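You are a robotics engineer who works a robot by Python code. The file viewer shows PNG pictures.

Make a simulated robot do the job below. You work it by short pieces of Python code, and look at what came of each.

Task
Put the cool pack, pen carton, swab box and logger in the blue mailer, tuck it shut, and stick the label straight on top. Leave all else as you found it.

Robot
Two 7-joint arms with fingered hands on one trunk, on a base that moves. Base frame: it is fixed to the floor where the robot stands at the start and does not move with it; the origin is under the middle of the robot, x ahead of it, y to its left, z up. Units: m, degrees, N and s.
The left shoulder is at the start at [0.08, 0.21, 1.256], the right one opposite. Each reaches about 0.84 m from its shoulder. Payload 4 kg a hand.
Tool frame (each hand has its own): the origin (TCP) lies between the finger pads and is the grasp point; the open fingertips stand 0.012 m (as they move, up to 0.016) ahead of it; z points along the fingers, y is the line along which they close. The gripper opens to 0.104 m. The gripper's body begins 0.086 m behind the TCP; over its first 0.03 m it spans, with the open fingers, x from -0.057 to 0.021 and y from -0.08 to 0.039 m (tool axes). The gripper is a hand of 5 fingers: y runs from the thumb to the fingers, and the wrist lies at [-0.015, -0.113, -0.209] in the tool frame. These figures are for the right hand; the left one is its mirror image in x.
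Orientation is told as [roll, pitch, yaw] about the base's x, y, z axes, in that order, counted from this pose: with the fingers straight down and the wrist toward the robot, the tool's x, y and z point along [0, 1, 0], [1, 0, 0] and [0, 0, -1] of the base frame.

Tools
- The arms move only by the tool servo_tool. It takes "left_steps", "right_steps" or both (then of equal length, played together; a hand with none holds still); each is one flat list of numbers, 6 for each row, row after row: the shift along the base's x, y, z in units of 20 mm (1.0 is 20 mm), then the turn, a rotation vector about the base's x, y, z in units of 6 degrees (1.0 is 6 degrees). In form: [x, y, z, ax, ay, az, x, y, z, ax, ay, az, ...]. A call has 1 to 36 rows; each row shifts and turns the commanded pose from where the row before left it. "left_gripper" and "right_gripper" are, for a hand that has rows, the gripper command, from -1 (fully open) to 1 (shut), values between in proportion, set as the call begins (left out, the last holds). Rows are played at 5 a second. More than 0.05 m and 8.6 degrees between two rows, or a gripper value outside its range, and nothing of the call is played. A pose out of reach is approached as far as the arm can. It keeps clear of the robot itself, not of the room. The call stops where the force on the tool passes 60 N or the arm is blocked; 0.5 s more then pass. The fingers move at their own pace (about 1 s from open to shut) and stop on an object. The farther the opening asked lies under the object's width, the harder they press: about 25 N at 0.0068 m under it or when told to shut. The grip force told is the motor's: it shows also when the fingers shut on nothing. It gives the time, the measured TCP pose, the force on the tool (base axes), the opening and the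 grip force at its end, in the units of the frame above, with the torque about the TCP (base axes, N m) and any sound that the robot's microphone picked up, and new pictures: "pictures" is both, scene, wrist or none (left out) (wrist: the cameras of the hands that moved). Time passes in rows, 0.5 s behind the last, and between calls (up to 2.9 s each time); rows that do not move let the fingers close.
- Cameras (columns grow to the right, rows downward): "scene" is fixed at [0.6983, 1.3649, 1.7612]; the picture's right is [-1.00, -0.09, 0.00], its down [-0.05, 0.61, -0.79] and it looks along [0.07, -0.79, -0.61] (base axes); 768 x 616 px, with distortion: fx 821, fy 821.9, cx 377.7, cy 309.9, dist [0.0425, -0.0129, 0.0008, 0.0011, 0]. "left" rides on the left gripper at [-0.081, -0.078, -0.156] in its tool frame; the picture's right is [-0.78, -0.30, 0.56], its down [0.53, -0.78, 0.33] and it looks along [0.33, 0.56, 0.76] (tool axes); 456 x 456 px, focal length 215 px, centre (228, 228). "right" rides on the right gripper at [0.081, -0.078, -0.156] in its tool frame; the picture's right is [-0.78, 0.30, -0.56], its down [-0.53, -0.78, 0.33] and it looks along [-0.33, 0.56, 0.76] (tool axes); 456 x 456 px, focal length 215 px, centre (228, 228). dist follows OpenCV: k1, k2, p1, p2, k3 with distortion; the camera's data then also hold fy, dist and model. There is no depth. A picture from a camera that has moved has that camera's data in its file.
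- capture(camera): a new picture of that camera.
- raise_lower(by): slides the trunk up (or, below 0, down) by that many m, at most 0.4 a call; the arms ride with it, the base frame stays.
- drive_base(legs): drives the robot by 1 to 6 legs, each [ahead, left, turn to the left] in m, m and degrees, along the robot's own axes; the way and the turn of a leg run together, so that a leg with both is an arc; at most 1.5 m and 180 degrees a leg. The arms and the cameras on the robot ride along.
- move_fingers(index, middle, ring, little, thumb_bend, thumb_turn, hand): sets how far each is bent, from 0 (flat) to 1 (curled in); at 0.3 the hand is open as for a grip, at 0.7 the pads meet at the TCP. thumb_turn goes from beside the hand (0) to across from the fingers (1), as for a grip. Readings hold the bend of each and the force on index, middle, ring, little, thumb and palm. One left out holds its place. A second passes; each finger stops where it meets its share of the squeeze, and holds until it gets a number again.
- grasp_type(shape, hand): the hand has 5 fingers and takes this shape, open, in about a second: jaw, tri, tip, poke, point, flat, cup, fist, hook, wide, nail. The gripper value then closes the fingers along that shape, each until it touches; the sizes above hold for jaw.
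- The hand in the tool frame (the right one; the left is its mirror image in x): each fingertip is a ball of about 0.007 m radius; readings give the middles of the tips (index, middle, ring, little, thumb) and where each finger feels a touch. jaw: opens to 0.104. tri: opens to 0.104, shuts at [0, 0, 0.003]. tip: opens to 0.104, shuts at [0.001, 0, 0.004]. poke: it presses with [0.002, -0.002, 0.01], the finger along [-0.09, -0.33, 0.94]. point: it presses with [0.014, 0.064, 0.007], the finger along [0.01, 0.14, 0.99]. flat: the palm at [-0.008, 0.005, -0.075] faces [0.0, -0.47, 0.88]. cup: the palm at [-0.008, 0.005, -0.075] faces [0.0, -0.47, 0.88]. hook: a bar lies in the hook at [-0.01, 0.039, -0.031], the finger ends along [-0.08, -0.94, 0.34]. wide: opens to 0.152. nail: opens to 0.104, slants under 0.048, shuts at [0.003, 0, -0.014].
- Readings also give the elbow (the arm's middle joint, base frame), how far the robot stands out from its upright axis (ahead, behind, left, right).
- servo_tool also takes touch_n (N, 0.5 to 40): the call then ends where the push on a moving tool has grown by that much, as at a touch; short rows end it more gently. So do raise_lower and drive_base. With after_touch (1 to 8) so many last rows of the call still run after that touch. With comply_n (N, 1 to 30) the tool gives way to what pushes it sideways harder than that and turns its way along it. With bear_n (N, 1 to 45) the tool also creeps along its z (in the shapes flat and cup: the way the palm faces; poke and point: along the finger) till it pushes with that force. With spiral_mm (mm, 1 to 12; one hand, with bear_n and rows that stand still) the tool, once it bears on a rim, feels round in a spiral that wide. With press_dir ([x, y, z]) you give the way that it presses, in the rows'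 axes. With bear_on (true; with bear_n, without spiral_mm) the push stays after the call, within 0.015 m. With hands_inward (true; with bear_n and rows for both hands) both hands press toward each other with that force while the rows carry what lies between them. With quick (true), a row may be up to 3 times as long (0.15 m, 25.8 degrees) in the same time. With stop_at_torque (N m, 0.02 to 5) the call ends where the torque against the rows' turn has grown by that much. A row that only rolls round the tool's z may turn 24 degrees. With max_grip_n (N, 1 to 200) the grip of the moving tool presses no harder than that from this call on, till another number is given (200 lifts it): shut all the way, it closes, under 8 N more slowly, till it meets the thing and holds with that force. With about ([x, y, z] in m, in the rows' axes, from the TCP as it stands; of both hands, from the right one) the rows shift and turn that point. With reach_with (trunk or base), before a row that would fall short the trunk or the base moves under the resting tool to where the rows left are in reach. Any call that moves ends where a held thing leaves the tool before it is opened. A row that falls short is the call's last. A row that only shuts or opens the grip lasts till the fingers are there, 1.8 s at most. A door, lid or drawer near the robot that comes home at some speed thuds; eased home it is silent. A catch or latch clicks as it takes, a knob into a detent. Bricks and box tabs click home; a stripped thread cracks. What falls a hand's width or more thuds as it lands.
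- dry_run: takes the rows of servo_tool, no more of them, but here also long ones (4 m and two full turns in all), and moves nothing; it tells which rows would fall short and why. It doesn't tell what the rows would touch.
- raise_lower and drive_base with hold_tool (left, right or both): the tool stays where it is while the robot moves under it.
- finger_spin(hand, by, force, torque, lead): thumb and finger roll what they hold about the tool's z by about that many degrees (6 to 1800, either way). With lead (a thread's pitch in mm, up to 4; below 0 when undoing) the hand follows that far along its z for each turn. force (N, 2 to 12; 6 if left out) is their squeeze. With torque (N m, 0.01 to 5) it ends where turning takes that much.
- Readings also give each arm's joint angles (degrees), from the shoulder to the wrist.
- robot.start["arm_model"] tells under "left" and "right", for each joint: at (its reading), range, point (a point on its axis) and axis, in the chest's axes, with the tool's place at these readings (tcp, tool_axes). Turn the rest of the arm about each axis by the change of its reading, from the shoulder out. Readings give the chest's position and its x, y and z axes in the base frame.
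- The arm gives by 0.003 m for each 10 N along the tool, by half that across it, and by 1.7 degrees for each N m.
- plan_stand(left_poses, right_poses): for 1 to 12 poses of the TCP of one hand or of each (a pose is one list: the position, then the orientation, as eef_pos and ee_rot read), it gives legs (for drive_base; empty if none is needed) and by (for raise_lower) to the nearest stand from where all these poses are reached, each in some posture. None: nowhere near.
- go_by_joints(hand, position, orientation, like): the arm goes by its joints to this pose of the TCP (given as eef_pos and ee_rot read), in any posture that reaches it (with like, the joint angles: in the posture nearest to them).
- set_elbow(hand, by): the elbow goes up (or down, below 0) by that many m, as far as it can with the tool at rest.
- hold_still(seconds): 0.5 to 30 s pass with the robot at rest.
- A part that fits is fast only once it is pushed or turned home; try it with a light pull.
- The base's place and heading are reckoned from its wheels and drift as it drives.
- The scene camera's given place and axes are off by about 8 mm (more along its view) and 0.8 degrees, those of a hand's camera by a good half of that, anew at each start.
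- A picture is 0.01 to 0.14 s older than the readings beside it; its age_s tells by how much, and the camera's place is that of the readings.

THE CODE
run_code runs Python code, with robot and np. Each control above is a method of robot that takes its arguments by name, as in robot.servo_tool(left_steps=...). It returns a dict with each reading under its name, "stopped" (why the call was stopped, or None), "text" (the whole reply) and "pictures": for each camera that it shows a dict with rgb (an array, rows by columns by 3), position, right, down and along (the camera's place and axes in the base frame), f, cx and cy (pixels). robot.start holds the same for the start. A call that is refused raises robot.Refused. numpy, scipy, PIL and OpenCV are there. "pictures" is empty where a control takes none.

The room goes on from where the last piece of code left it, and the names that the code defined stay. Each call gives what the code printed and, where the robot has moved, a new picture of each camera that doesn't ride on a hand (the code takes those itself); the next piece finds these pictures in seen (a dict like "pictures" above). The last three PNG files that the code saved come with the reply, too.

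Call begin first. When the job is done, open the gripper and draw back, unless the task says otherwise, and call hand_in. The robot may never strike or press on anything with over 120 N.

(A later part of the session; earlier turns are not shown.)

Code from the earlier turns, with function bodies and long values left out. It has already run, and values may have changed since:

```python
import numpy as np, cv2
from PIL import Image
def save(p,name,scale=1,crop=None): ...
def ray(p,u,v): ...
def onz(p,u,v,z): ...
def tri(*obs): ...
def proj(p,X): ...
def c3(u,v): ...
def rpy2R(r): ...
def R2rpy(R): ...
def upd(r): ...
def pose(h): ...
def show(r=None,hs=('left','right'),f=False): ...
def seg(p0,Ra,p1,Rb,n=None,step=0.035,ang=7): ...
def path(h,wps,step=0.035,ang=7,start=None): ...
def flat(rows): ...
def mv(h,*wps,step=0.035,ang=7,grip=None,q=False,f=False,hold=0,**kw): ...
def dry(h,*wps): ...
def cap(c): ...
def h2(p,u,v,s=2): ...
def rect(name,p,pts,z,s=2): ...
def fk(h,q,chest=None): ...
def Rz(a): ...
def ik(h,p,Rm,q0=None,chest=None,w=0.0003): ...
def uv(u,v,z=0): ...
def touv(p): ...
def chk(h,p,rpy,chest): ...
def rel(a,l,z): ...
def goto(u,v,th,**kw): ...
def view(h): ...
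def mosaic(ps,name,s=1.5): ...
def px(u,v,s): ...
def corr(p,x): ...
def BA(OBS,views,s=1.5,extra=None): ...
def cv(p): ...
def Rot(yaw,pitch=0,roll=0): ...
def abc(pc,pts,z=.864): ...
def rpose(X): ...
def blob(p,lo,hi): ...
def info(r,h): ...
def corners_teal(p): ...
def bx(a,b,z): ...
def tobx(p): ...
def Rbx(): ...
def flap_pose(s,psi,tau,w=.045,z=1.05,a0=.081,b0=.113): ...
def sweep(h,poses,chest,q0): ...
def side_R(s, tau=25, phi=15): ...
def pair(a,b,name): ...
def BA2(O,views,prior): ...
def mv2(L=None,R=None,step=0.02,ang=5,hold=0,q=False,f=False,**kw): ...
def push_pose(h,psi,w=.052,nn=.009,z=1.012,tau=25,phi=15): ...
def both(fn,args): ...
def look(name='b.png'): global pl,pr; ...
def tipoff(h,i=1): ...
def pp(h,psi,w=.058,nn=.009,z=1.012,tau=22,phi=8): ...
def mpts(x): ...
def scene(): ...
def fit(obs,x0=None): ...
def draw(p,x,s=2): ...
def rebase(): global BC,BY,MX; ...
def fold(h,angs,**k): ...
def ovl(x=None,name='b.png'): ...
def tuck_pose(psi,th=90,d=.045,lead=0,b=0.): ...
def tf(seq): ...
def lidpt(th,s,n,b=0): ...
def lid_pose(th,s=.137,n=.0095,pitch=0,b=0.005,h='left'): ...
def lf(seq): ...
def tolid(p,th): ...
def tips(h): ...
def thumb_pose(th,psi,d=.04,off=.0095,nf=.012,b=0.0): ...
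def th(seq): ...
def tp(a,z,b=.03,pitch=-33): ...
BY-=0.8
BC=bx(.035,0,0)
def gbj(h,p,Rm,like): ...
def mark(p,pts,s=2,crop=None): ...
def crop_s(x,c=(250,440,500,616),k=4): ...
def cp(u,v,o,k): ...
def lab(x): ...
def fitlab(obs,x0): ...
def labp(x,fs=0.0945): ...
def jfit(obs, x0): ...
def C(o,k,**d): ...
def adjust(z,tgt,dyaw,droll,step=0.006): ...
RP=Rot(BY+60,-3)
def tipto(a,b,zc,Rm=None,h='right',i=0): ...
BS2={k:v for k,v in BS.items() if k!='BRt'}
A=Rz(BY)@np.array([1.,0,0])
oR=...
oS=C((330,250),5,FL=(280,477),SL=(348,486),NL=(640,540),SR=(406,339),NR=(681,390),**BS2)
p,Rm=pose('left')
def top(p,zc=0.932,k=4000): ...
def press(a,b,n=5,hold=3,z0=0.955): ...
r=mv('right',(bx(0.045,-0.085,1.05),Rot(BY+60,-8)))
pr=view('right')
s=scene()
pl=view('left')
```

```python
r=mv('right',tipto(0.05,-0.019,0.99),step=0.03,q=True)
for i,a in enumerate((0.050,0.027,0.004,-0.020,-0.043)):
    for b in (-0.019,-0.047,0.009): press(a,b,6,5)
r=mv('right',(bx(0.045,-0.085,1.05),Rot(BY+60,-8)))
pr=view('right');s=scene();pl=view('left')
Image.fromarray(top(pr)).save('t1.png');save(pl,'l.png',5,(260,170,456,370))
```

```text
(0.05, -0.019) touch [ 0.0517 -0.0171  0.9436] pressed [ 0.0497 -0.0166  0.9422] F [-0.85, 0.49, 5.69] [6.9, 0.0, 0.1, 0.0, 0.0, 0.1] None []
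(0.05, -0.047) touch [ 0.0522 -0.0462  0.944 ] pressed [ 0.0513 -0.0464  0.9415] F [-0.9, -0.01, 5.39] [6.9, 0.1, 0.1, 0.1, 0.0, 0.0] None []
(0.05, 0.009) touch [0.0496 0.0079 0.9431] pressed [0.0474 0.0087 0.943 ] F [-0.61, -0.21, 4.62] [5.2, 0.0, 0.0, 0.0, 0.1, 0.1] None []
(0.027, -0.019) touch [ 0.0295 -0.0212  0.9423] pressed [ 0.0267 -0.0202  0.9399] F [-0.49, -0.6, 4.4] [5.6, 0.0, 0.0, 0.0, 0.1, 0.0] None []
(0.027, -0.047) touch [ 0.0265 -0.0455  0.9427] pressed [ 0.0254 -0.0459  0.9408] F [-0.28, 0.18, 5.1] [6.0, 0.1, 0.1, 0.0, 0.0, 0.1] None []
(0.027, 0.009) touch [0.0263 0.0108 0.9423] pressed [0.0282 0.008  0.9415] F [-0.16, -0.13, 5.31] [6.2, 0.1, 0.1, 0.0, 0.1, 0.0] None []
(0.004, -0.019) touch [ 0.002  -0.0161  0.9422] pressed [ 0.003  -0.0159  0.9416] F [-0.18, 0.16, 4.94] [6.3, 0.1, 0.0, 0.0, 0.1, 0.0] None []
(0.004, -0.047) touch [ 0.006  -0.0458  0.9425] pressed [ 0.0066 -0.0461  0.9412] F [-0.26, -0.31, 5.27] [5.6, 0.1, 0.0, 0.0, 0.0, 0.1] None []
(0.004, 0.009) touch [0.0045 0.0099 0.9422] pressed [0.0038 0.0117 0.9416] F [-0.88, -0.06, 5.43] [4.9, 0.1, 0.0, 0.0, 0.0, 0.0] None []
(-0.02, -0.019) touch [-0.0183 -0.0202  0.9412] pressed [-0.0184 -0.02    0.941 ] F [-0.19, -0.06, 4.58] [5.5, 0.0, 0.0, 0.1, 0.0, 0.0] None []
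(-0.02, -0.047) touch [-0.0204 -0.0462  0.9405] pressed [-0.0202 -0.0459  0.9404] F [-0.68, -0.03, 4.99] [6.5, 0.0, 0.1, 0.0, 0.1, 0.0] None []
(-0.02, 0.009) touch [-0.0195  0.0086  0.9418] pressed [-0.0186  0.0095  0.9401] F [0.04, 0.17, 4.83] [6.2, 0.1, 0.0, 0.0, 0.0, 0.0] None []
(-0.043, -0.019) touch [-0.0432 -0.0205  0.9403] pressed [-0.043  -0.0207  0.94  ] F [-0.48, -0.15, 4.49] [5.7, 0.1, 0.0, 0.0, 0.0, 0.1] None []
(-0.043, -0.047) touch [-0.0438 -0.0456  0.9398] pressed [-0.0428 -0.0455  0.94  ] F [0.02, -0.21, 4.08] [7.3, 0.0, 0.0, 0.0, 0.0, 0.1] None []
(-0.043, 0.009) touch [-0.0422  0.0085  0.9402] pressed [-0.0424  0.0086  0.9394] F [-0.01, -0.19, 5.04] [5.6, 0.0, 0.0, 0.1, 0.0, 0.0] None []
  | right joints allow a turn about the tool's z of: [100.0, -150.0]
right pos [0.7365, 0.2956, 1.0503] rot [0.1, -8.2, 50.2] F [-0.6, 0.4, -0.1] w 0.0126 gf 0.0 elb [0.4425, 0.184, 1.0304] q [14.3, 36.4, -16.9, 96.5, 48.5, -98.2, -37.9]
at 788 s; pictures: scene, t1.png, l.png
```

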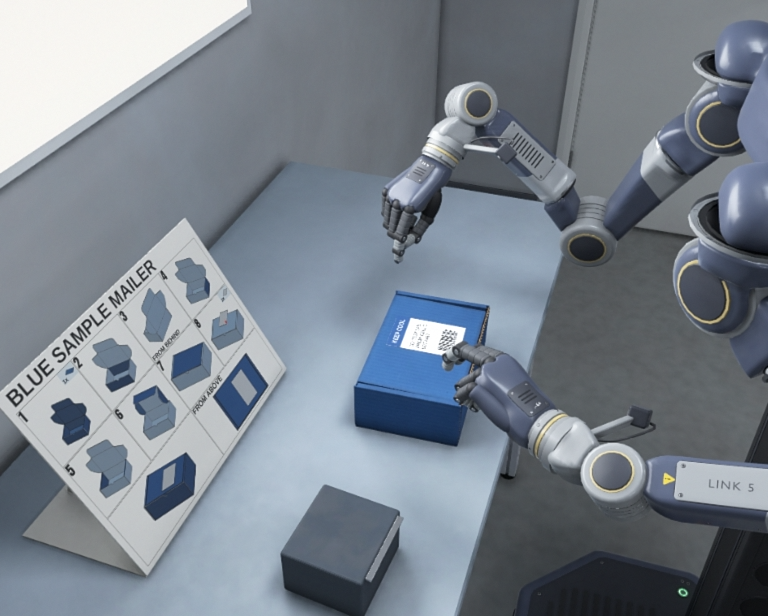

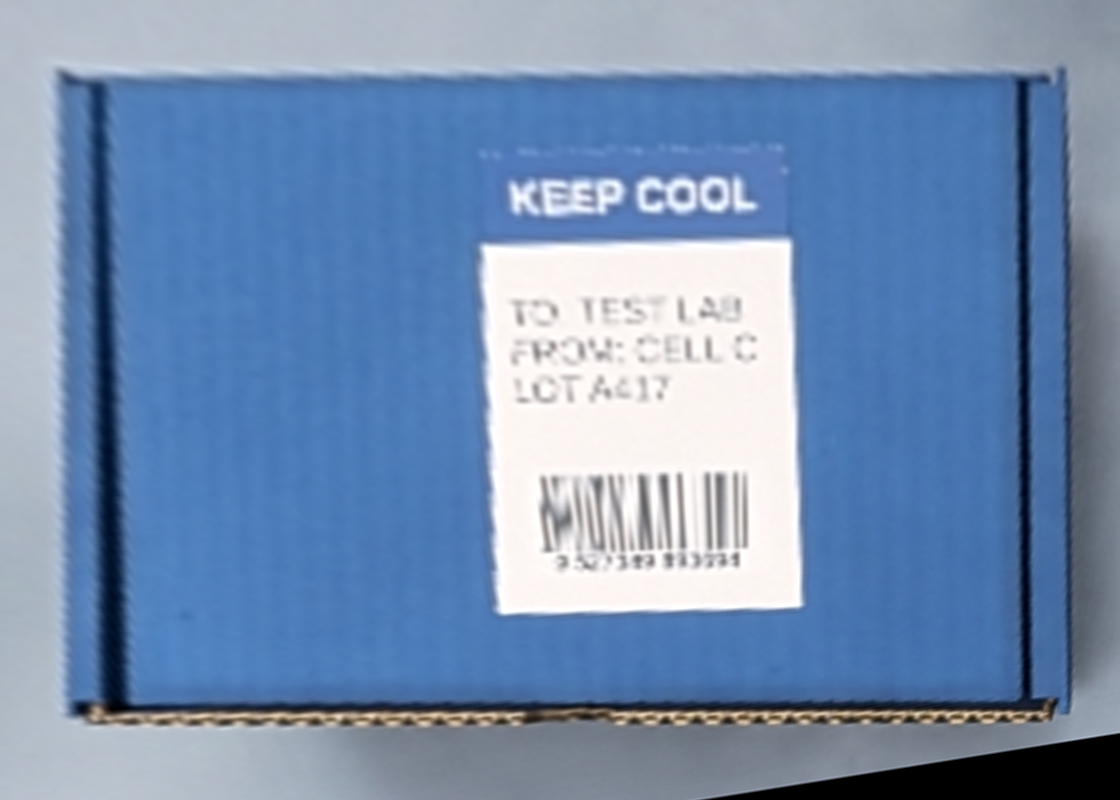

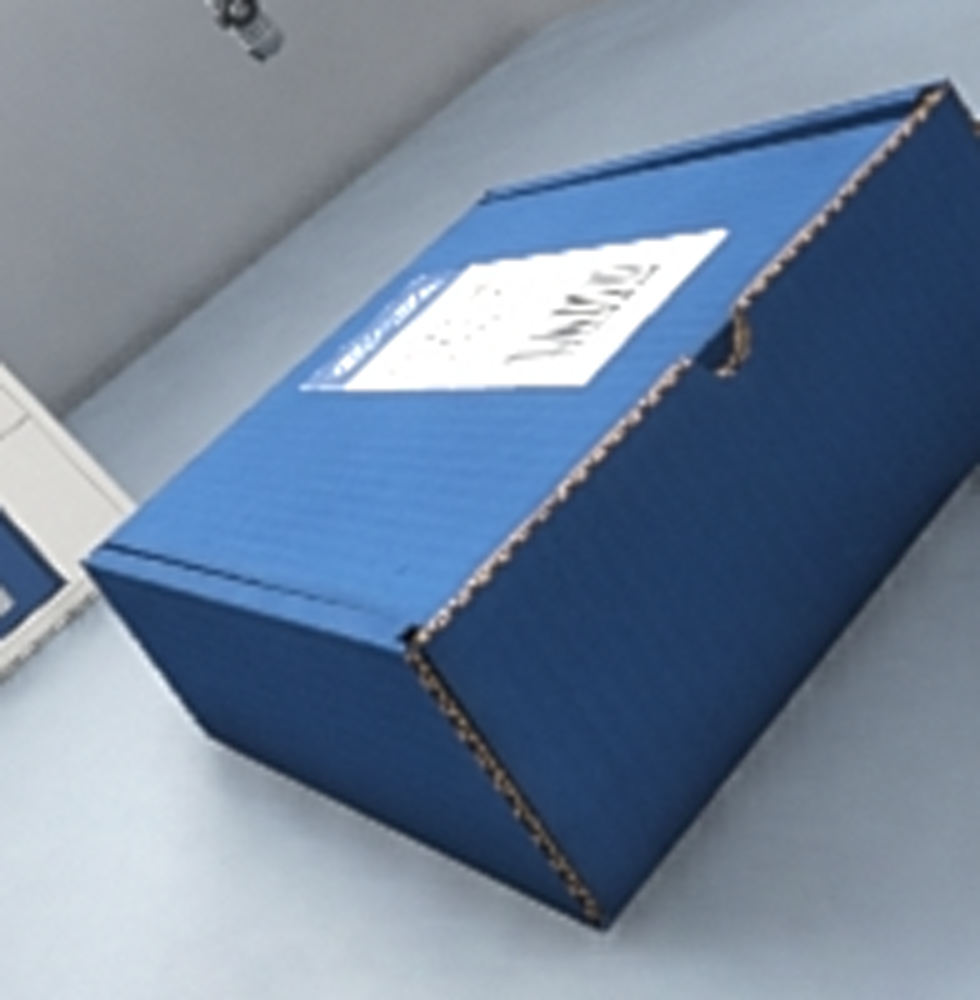

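```python
pl0=pl;t0=top(pr)
r=mv('right',tipto(0.008,-0.019,0.99),tipto(0.008,-0.019,0.952),step=0.02,q=True)
r=upd(robot.servo_tool(right_steps=[0,0,-0.1,0,0,0]*10,touch_n=1.6));print(tobx(tips('right')[0]))
d=-A*0.0015/0.02
r=upd(robot.servo_tool(right_steps=[0]*18+[float(d[0]),float(d[1]),0,0,0,0]*7+[0]*12,bear_n=2,press_dir=[0,0,-1]));print(tobx(tips('right')[0]),r.get('right_mean force'),r['right_finger forces'])
p,Rm=pose('right');r=mv('right',(p+[0,0,0.015],Rm),step=0.008,q=True)
r=mv('right',(bx(0.045,-0.085,1.05),Rot(BY+60,-8)))
pr=view('right');s=scene();pl=view('left')
Image.fromarray(np.vstack([t0,top(pr)])).save('t1.png');Image.fromarray(np.hstack([crop_s(x,(260,170,456,370),5) for x in (pl0,pl)])).save('l.png')
```

```text
[ 0.0061 -0.0194  0.9422]
[-0.0038 -0.0194  0.9411] [0.65, -0.2, 1.5] [1.7, 0.1, 0.0, 0.0, 0.1, 0.0]
  | right joints allow a turn about the tool's z of: [100.0, -160.0]
right pos [0.7327, 0.2966, 1.0495] rot [-0.2, -8.1, 50.1] F [-0.9, 0.6, 1.1] w 0.0127 gf 0.0 elb [0.4397, 0.1898, 1.0286] q [14.0, 35.8, -16.7, 97.6, 47.9, -98.6, -37.6]
at 796 s; pictures: scene, t1.png, l.png
```

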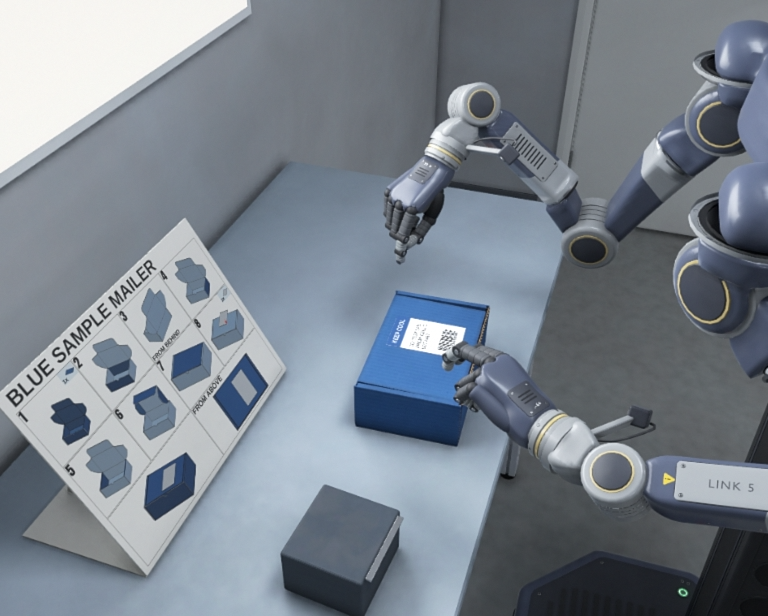

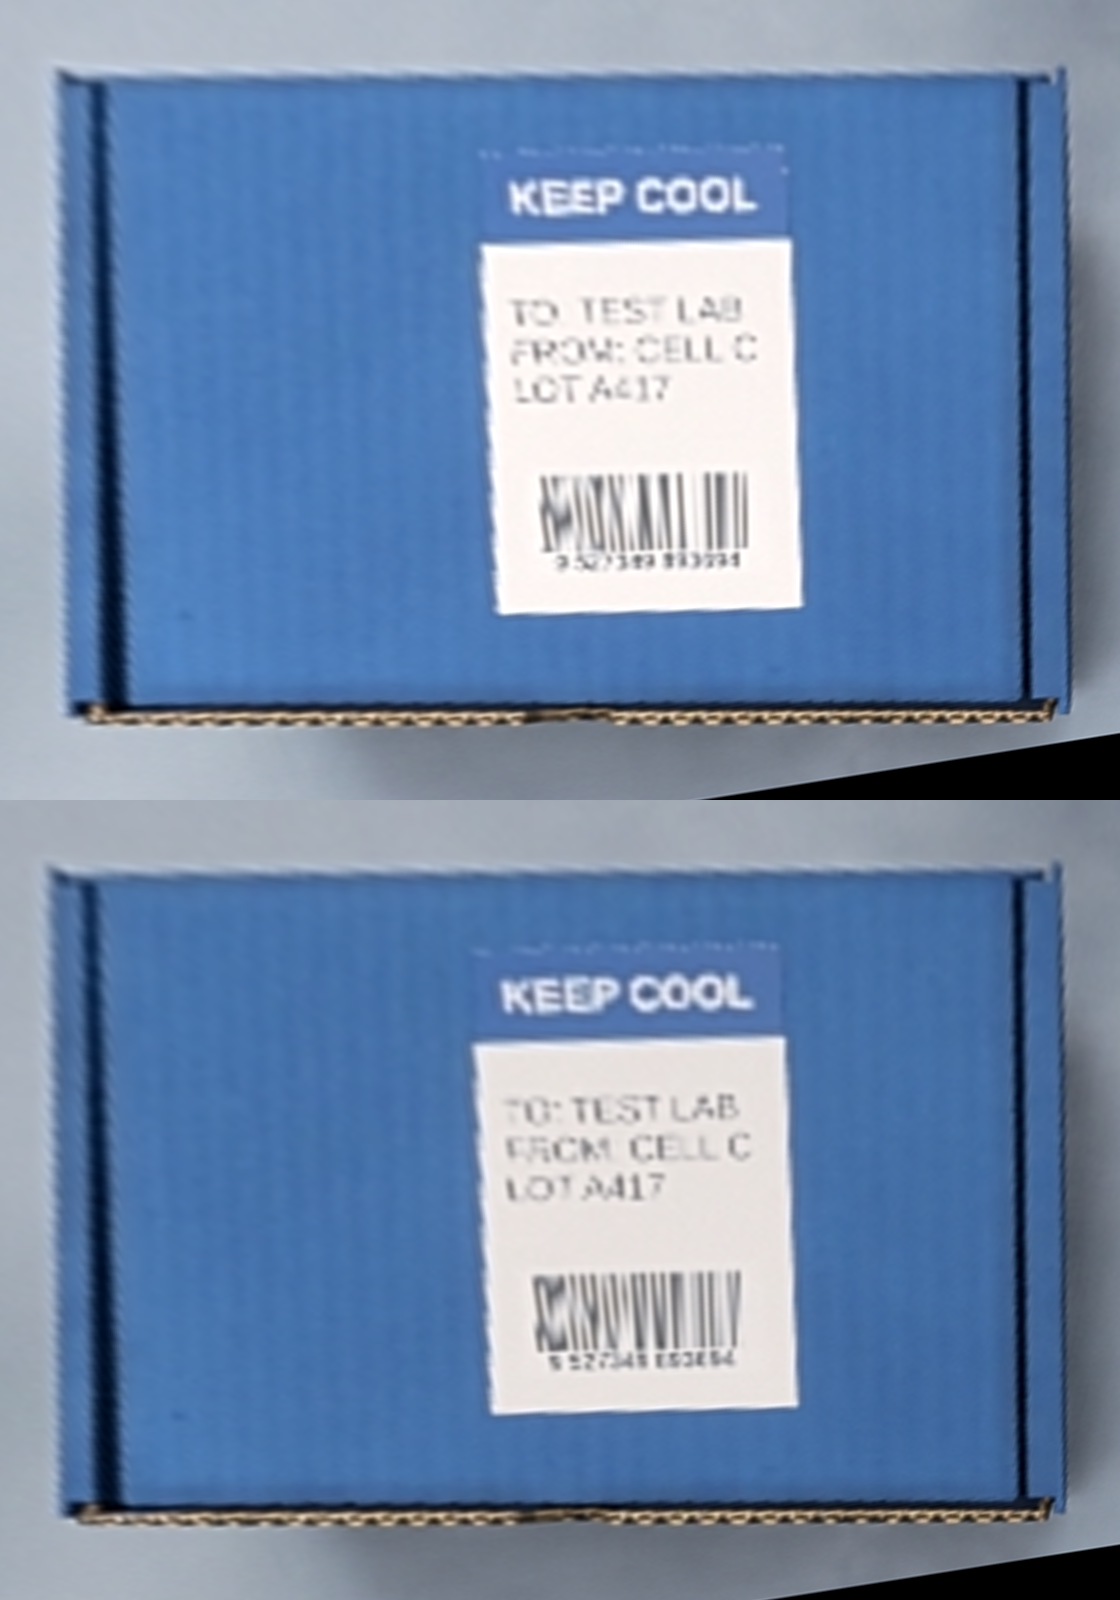

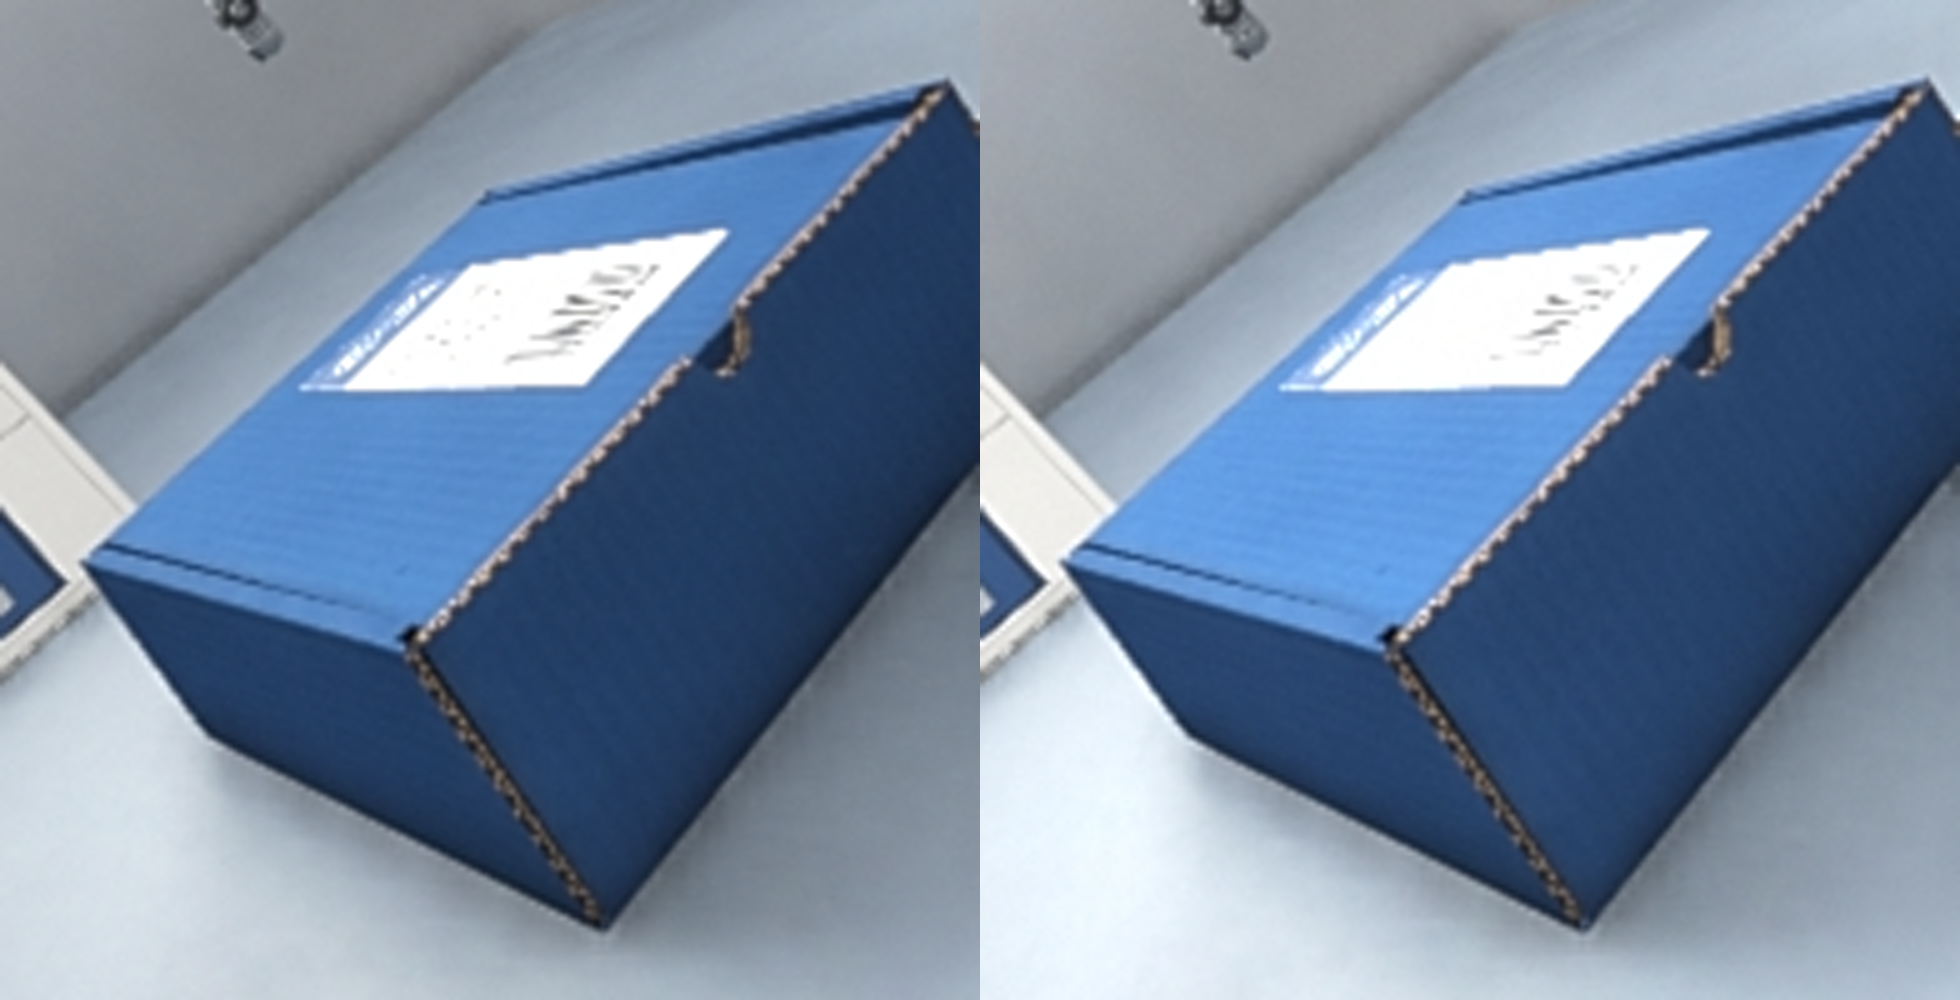

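```python
def rub(a0,a1,b,n):
    mv('right',tipto(a0,b,0.955),step=0.02,q=True)
    upd(robot.servo_tool(right_steps=[0,0,-0.12,0,0,0]*12,touch_n=2))
    k=int(round(abs(a1-a0)/0.004));d=A*(a1-a0)/k/0.02
    r=upd(robot.servo_tool(right_steps=[0]*30+[float(d[0]),float(d[1]),0,0,0,0]*k+[0]*18,bear_n=n,press_dir=[0,0,-1]))
    print(b,tobx(tips('right')[0]).round(4),r.get('right_mean force'),r['right_finger forces'],r['stopped'])
    p,Rm=pose('right');mv('right',(p+[0,0,0.018],Rm),step=0.008,q=True)
r=mv('right',tipto(-0.04,-0.019,0.99),step=0.03,q=True)
rub(-0.042,0.05,-0.019,8)
s=scene();pl=view('left')
Image.fromarray(np.hstack([crop_s(x,(260,170,456,370),5) for x in (pl0,pl)])).save('l.png')
```

```text
-0.019 [ 0.0488 -0.0196  0.9426] [-2.7, 0.61, 8.06] [7.5, 0.0, 0.0, 0.0, 0.1, 0.0] None
at 808 s; pictures: scene, l.png
```

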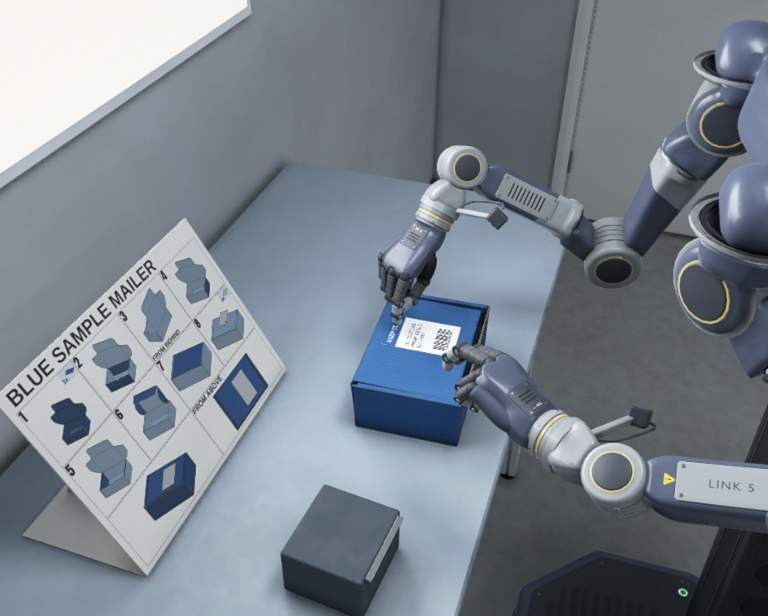

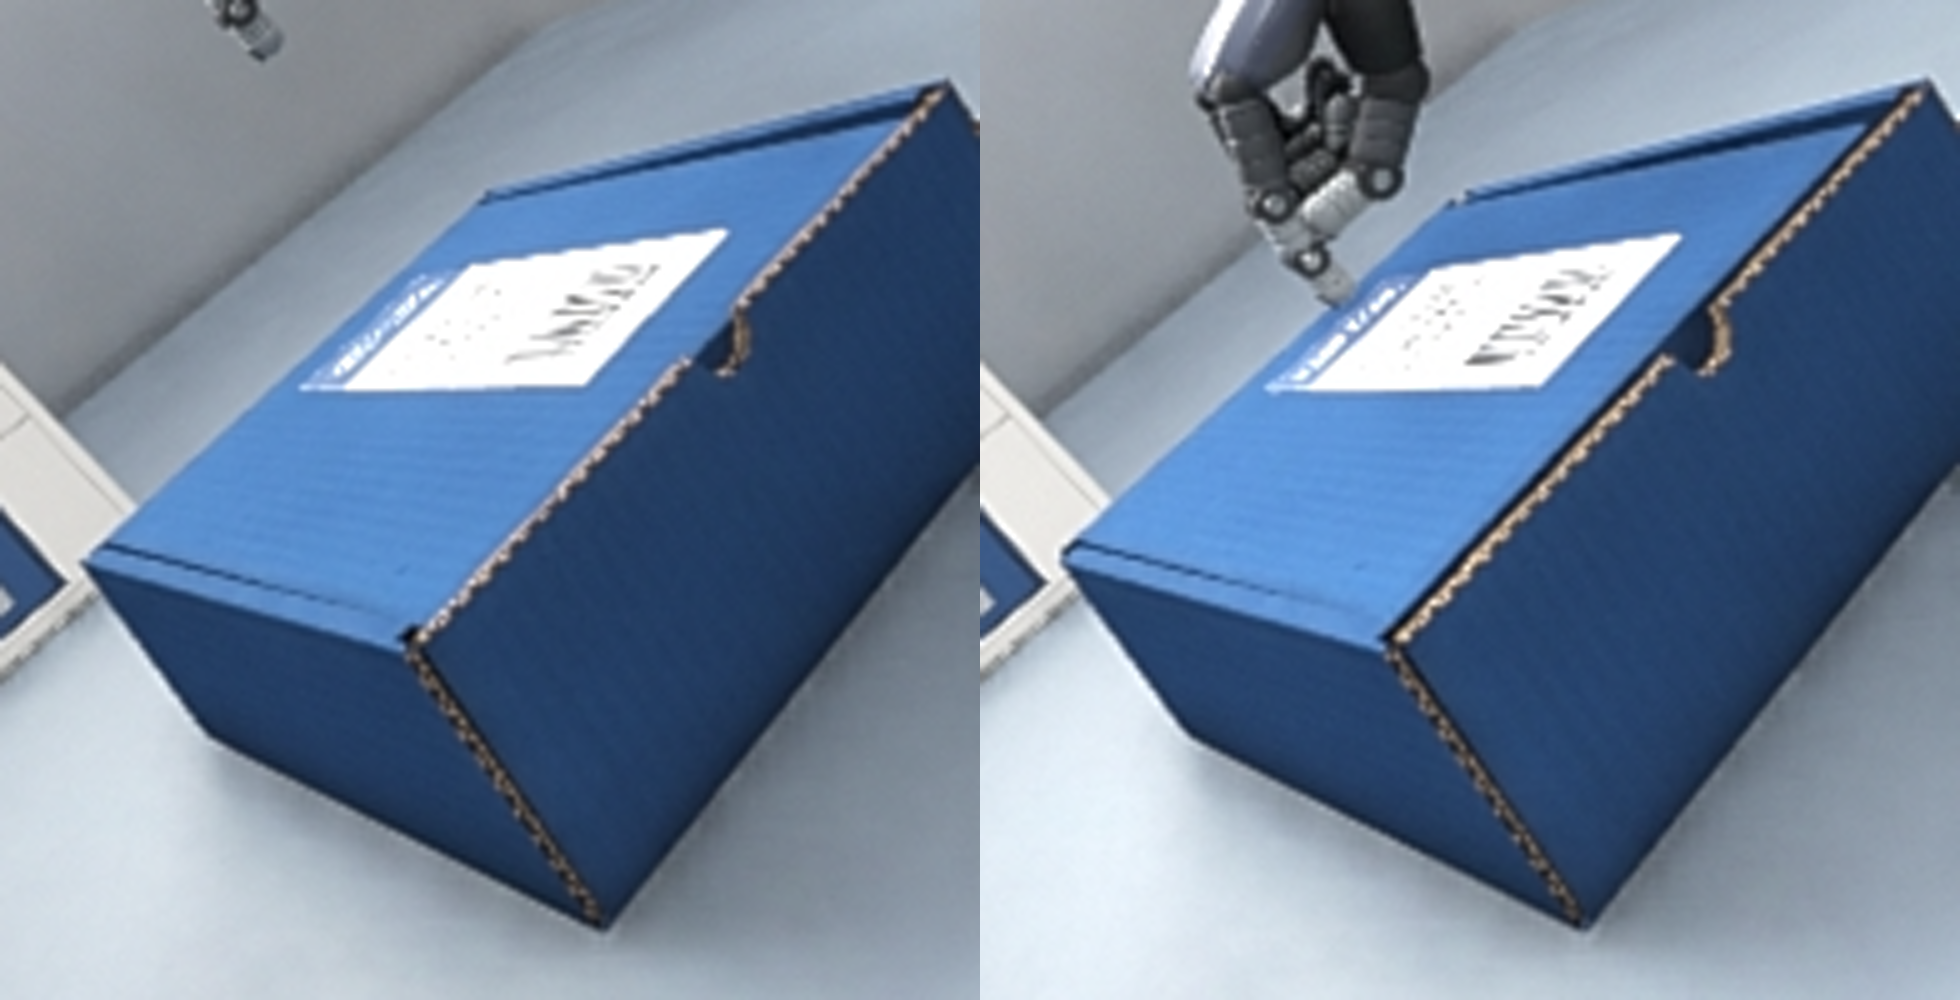

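```python
r=mv('right',tipto(0.05,-0.019,1.0),(bx(0.045,-0.085,1.05),Rot(BY+60,-8)))
pr=view('right');s=scene();pl=view('left')
Image.fromarray(np.vstack([t0,top(pr)])).save('t1.png');save(s,'a.png',5,(330,250,550,450))
```

```text
| right joints allow a turn about the tool's z of: [100.0, -150.0]
right pos [0.7332, 0.296, 1.0506] rot [0.1, -8.1, 49.9] F [0.1, 0.2, -0.3] w 0.0135 gf 0.0 elb [0.4398, 0.189, 1.027] q [13.3, 36.1, -15.9, 97.1, 47.7, -98.8, -37.7]
at 809 s; pictures: scene, t1.png, a.png
```

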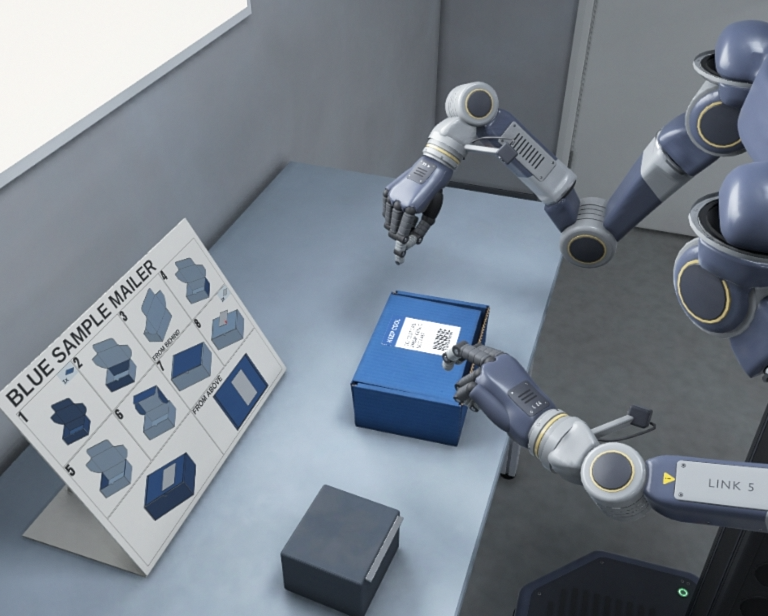

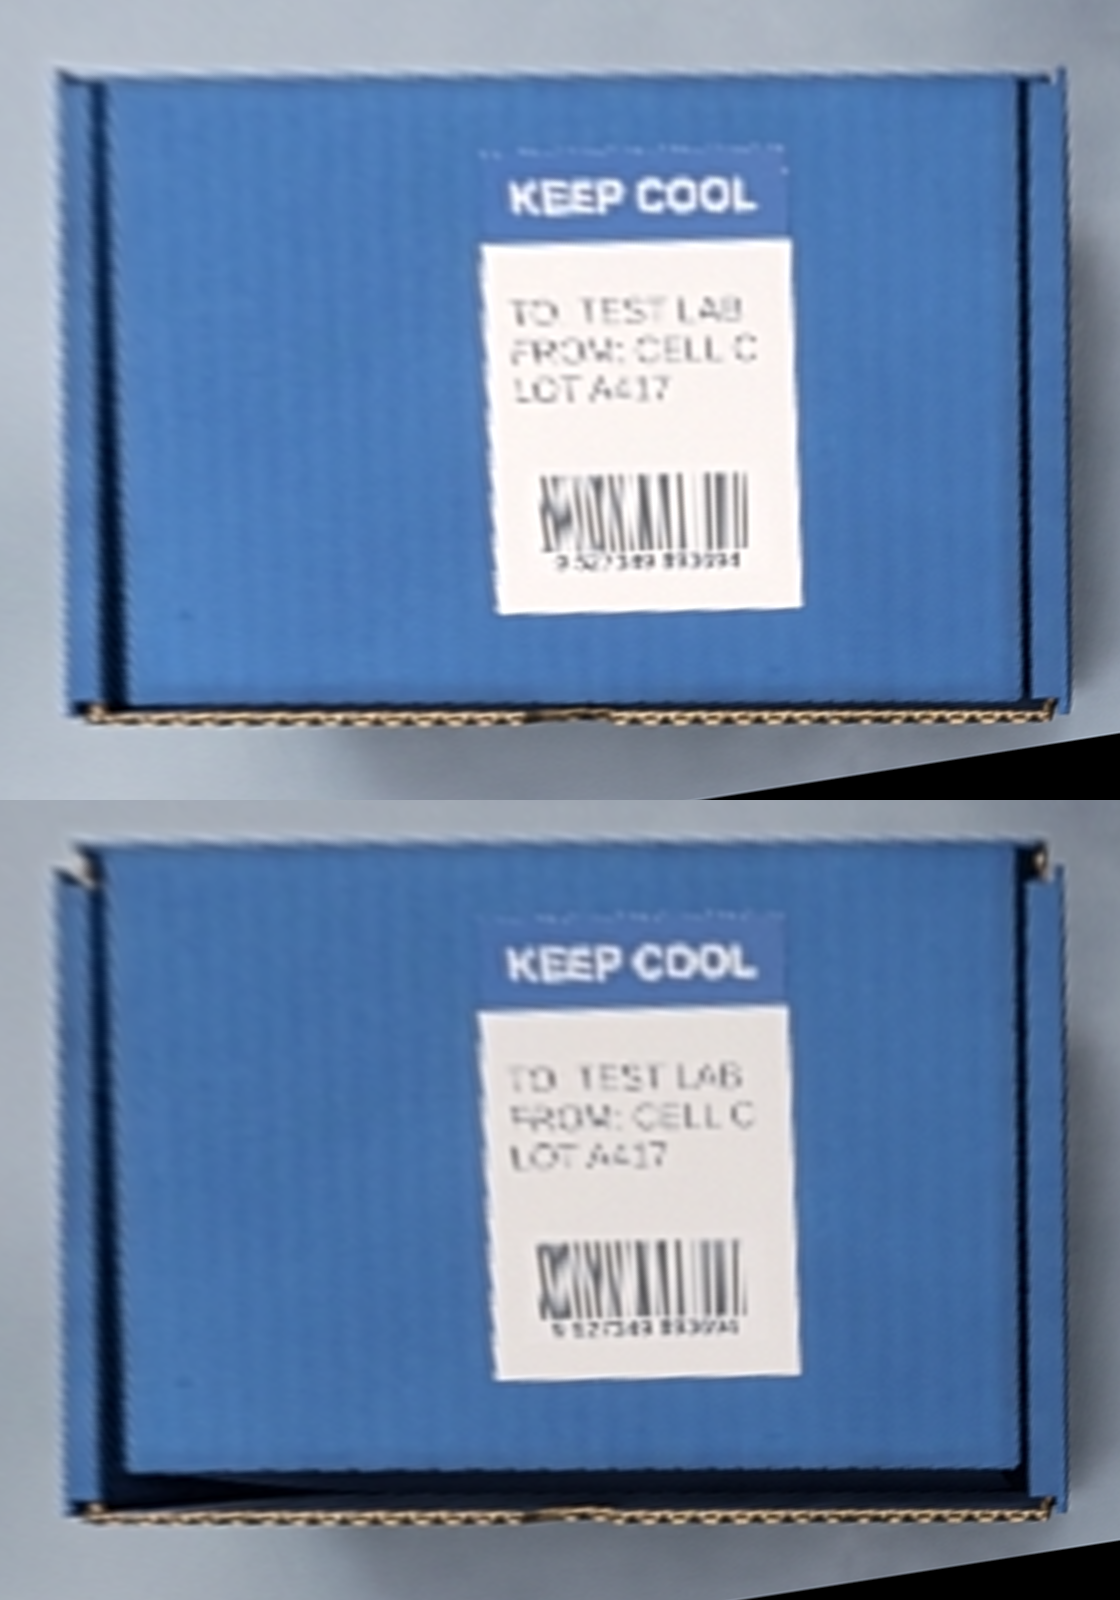

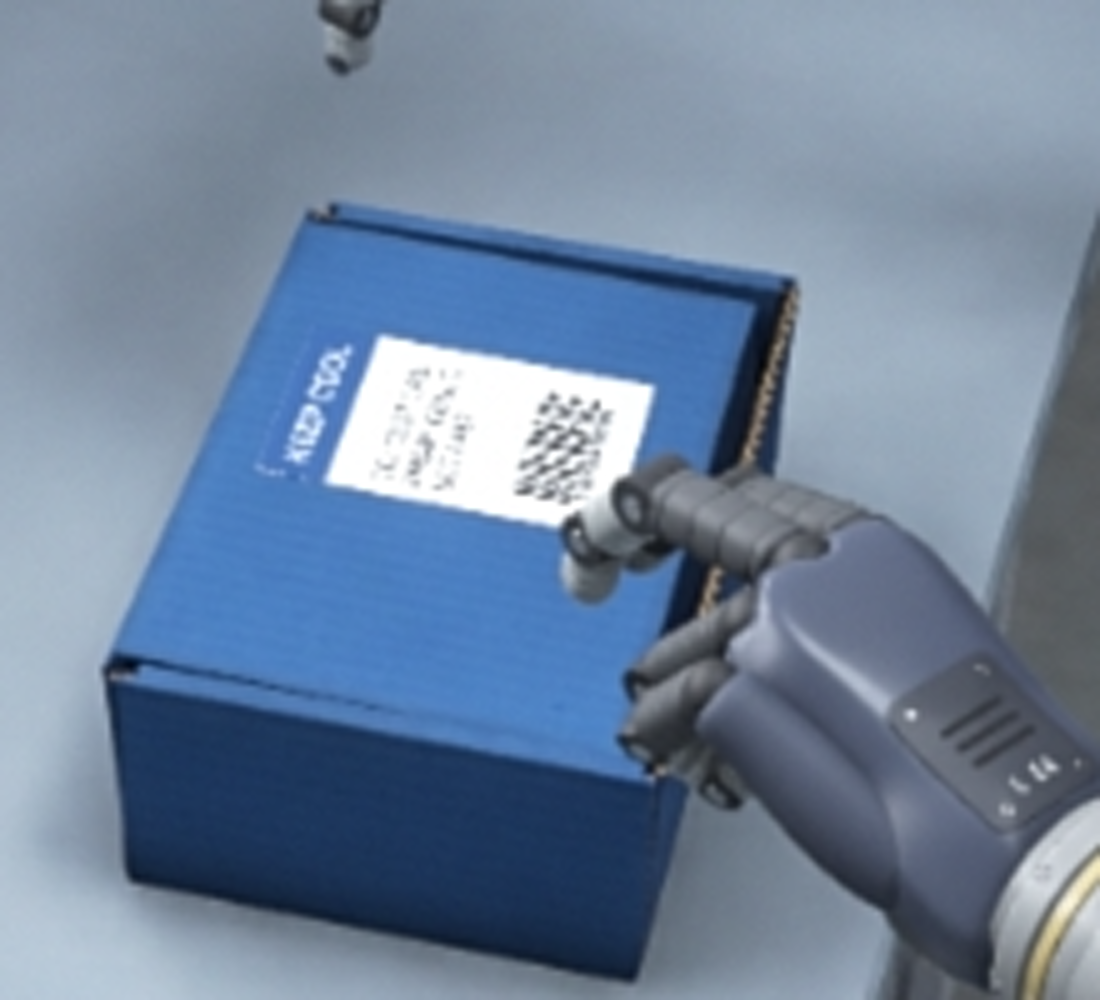

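```python
def drag(a0,b,da,n):
    mv('right',tipto(a0,b,0.99),tipto(a0,b,0.955),step=0.02,q=True)
    upd(robot.servo_tool(right_steps=[0,0,-0.12,0,0,0]*12,touch_n=2));t_=tobx(tips('right')[0])
    k=max(2,int(round(abs(da)/0.001)));d=A*da/k/0.02
    r=upd(robot.servo_tool(right_steps=[0]*30+[float(d[0]),float(d[1]),0,0,0,0]*k+[0]*18,bear_n=n,press_dir=[0,0,-1]))
    print(t_.round(4),tobx(tips('right')[0]).round(4),r.get('right_mean force'),r['right_finger forces'],r['stopped'])
    p,Rm=pose('right');mv('right',(p+[0,0,0.018],Rm),step=0.006,q=True)
def check():
    global pr,s,pl
    mv('right',(pose('right')[0]+[0,0,0.03],RP),(bx(0.045,-0.085,1.05),Rot(BY+60,-8)),q=True)
    pr=view('right');s=scene();pl=view('left')
    Image.fromarray(np.vstack([t0,top(pr)])).save('t1.png');Image.fromarray(np.hstack([crop_s(x,(260,170,456,370),5) for x in (pl0,pl)])).save('l.png')
drag(0.045,0.045,-0.008,6);check()
```

```text
[0.048  0.0461 0.9398] [0.0426 0.0474 0.9412] [1.28, -0.6, 5.79] [5.6, 0.1, 0.0, 0.0, 0.1, 0.0] None
at 819 s; pictures: scene, t1.png, l.png
```

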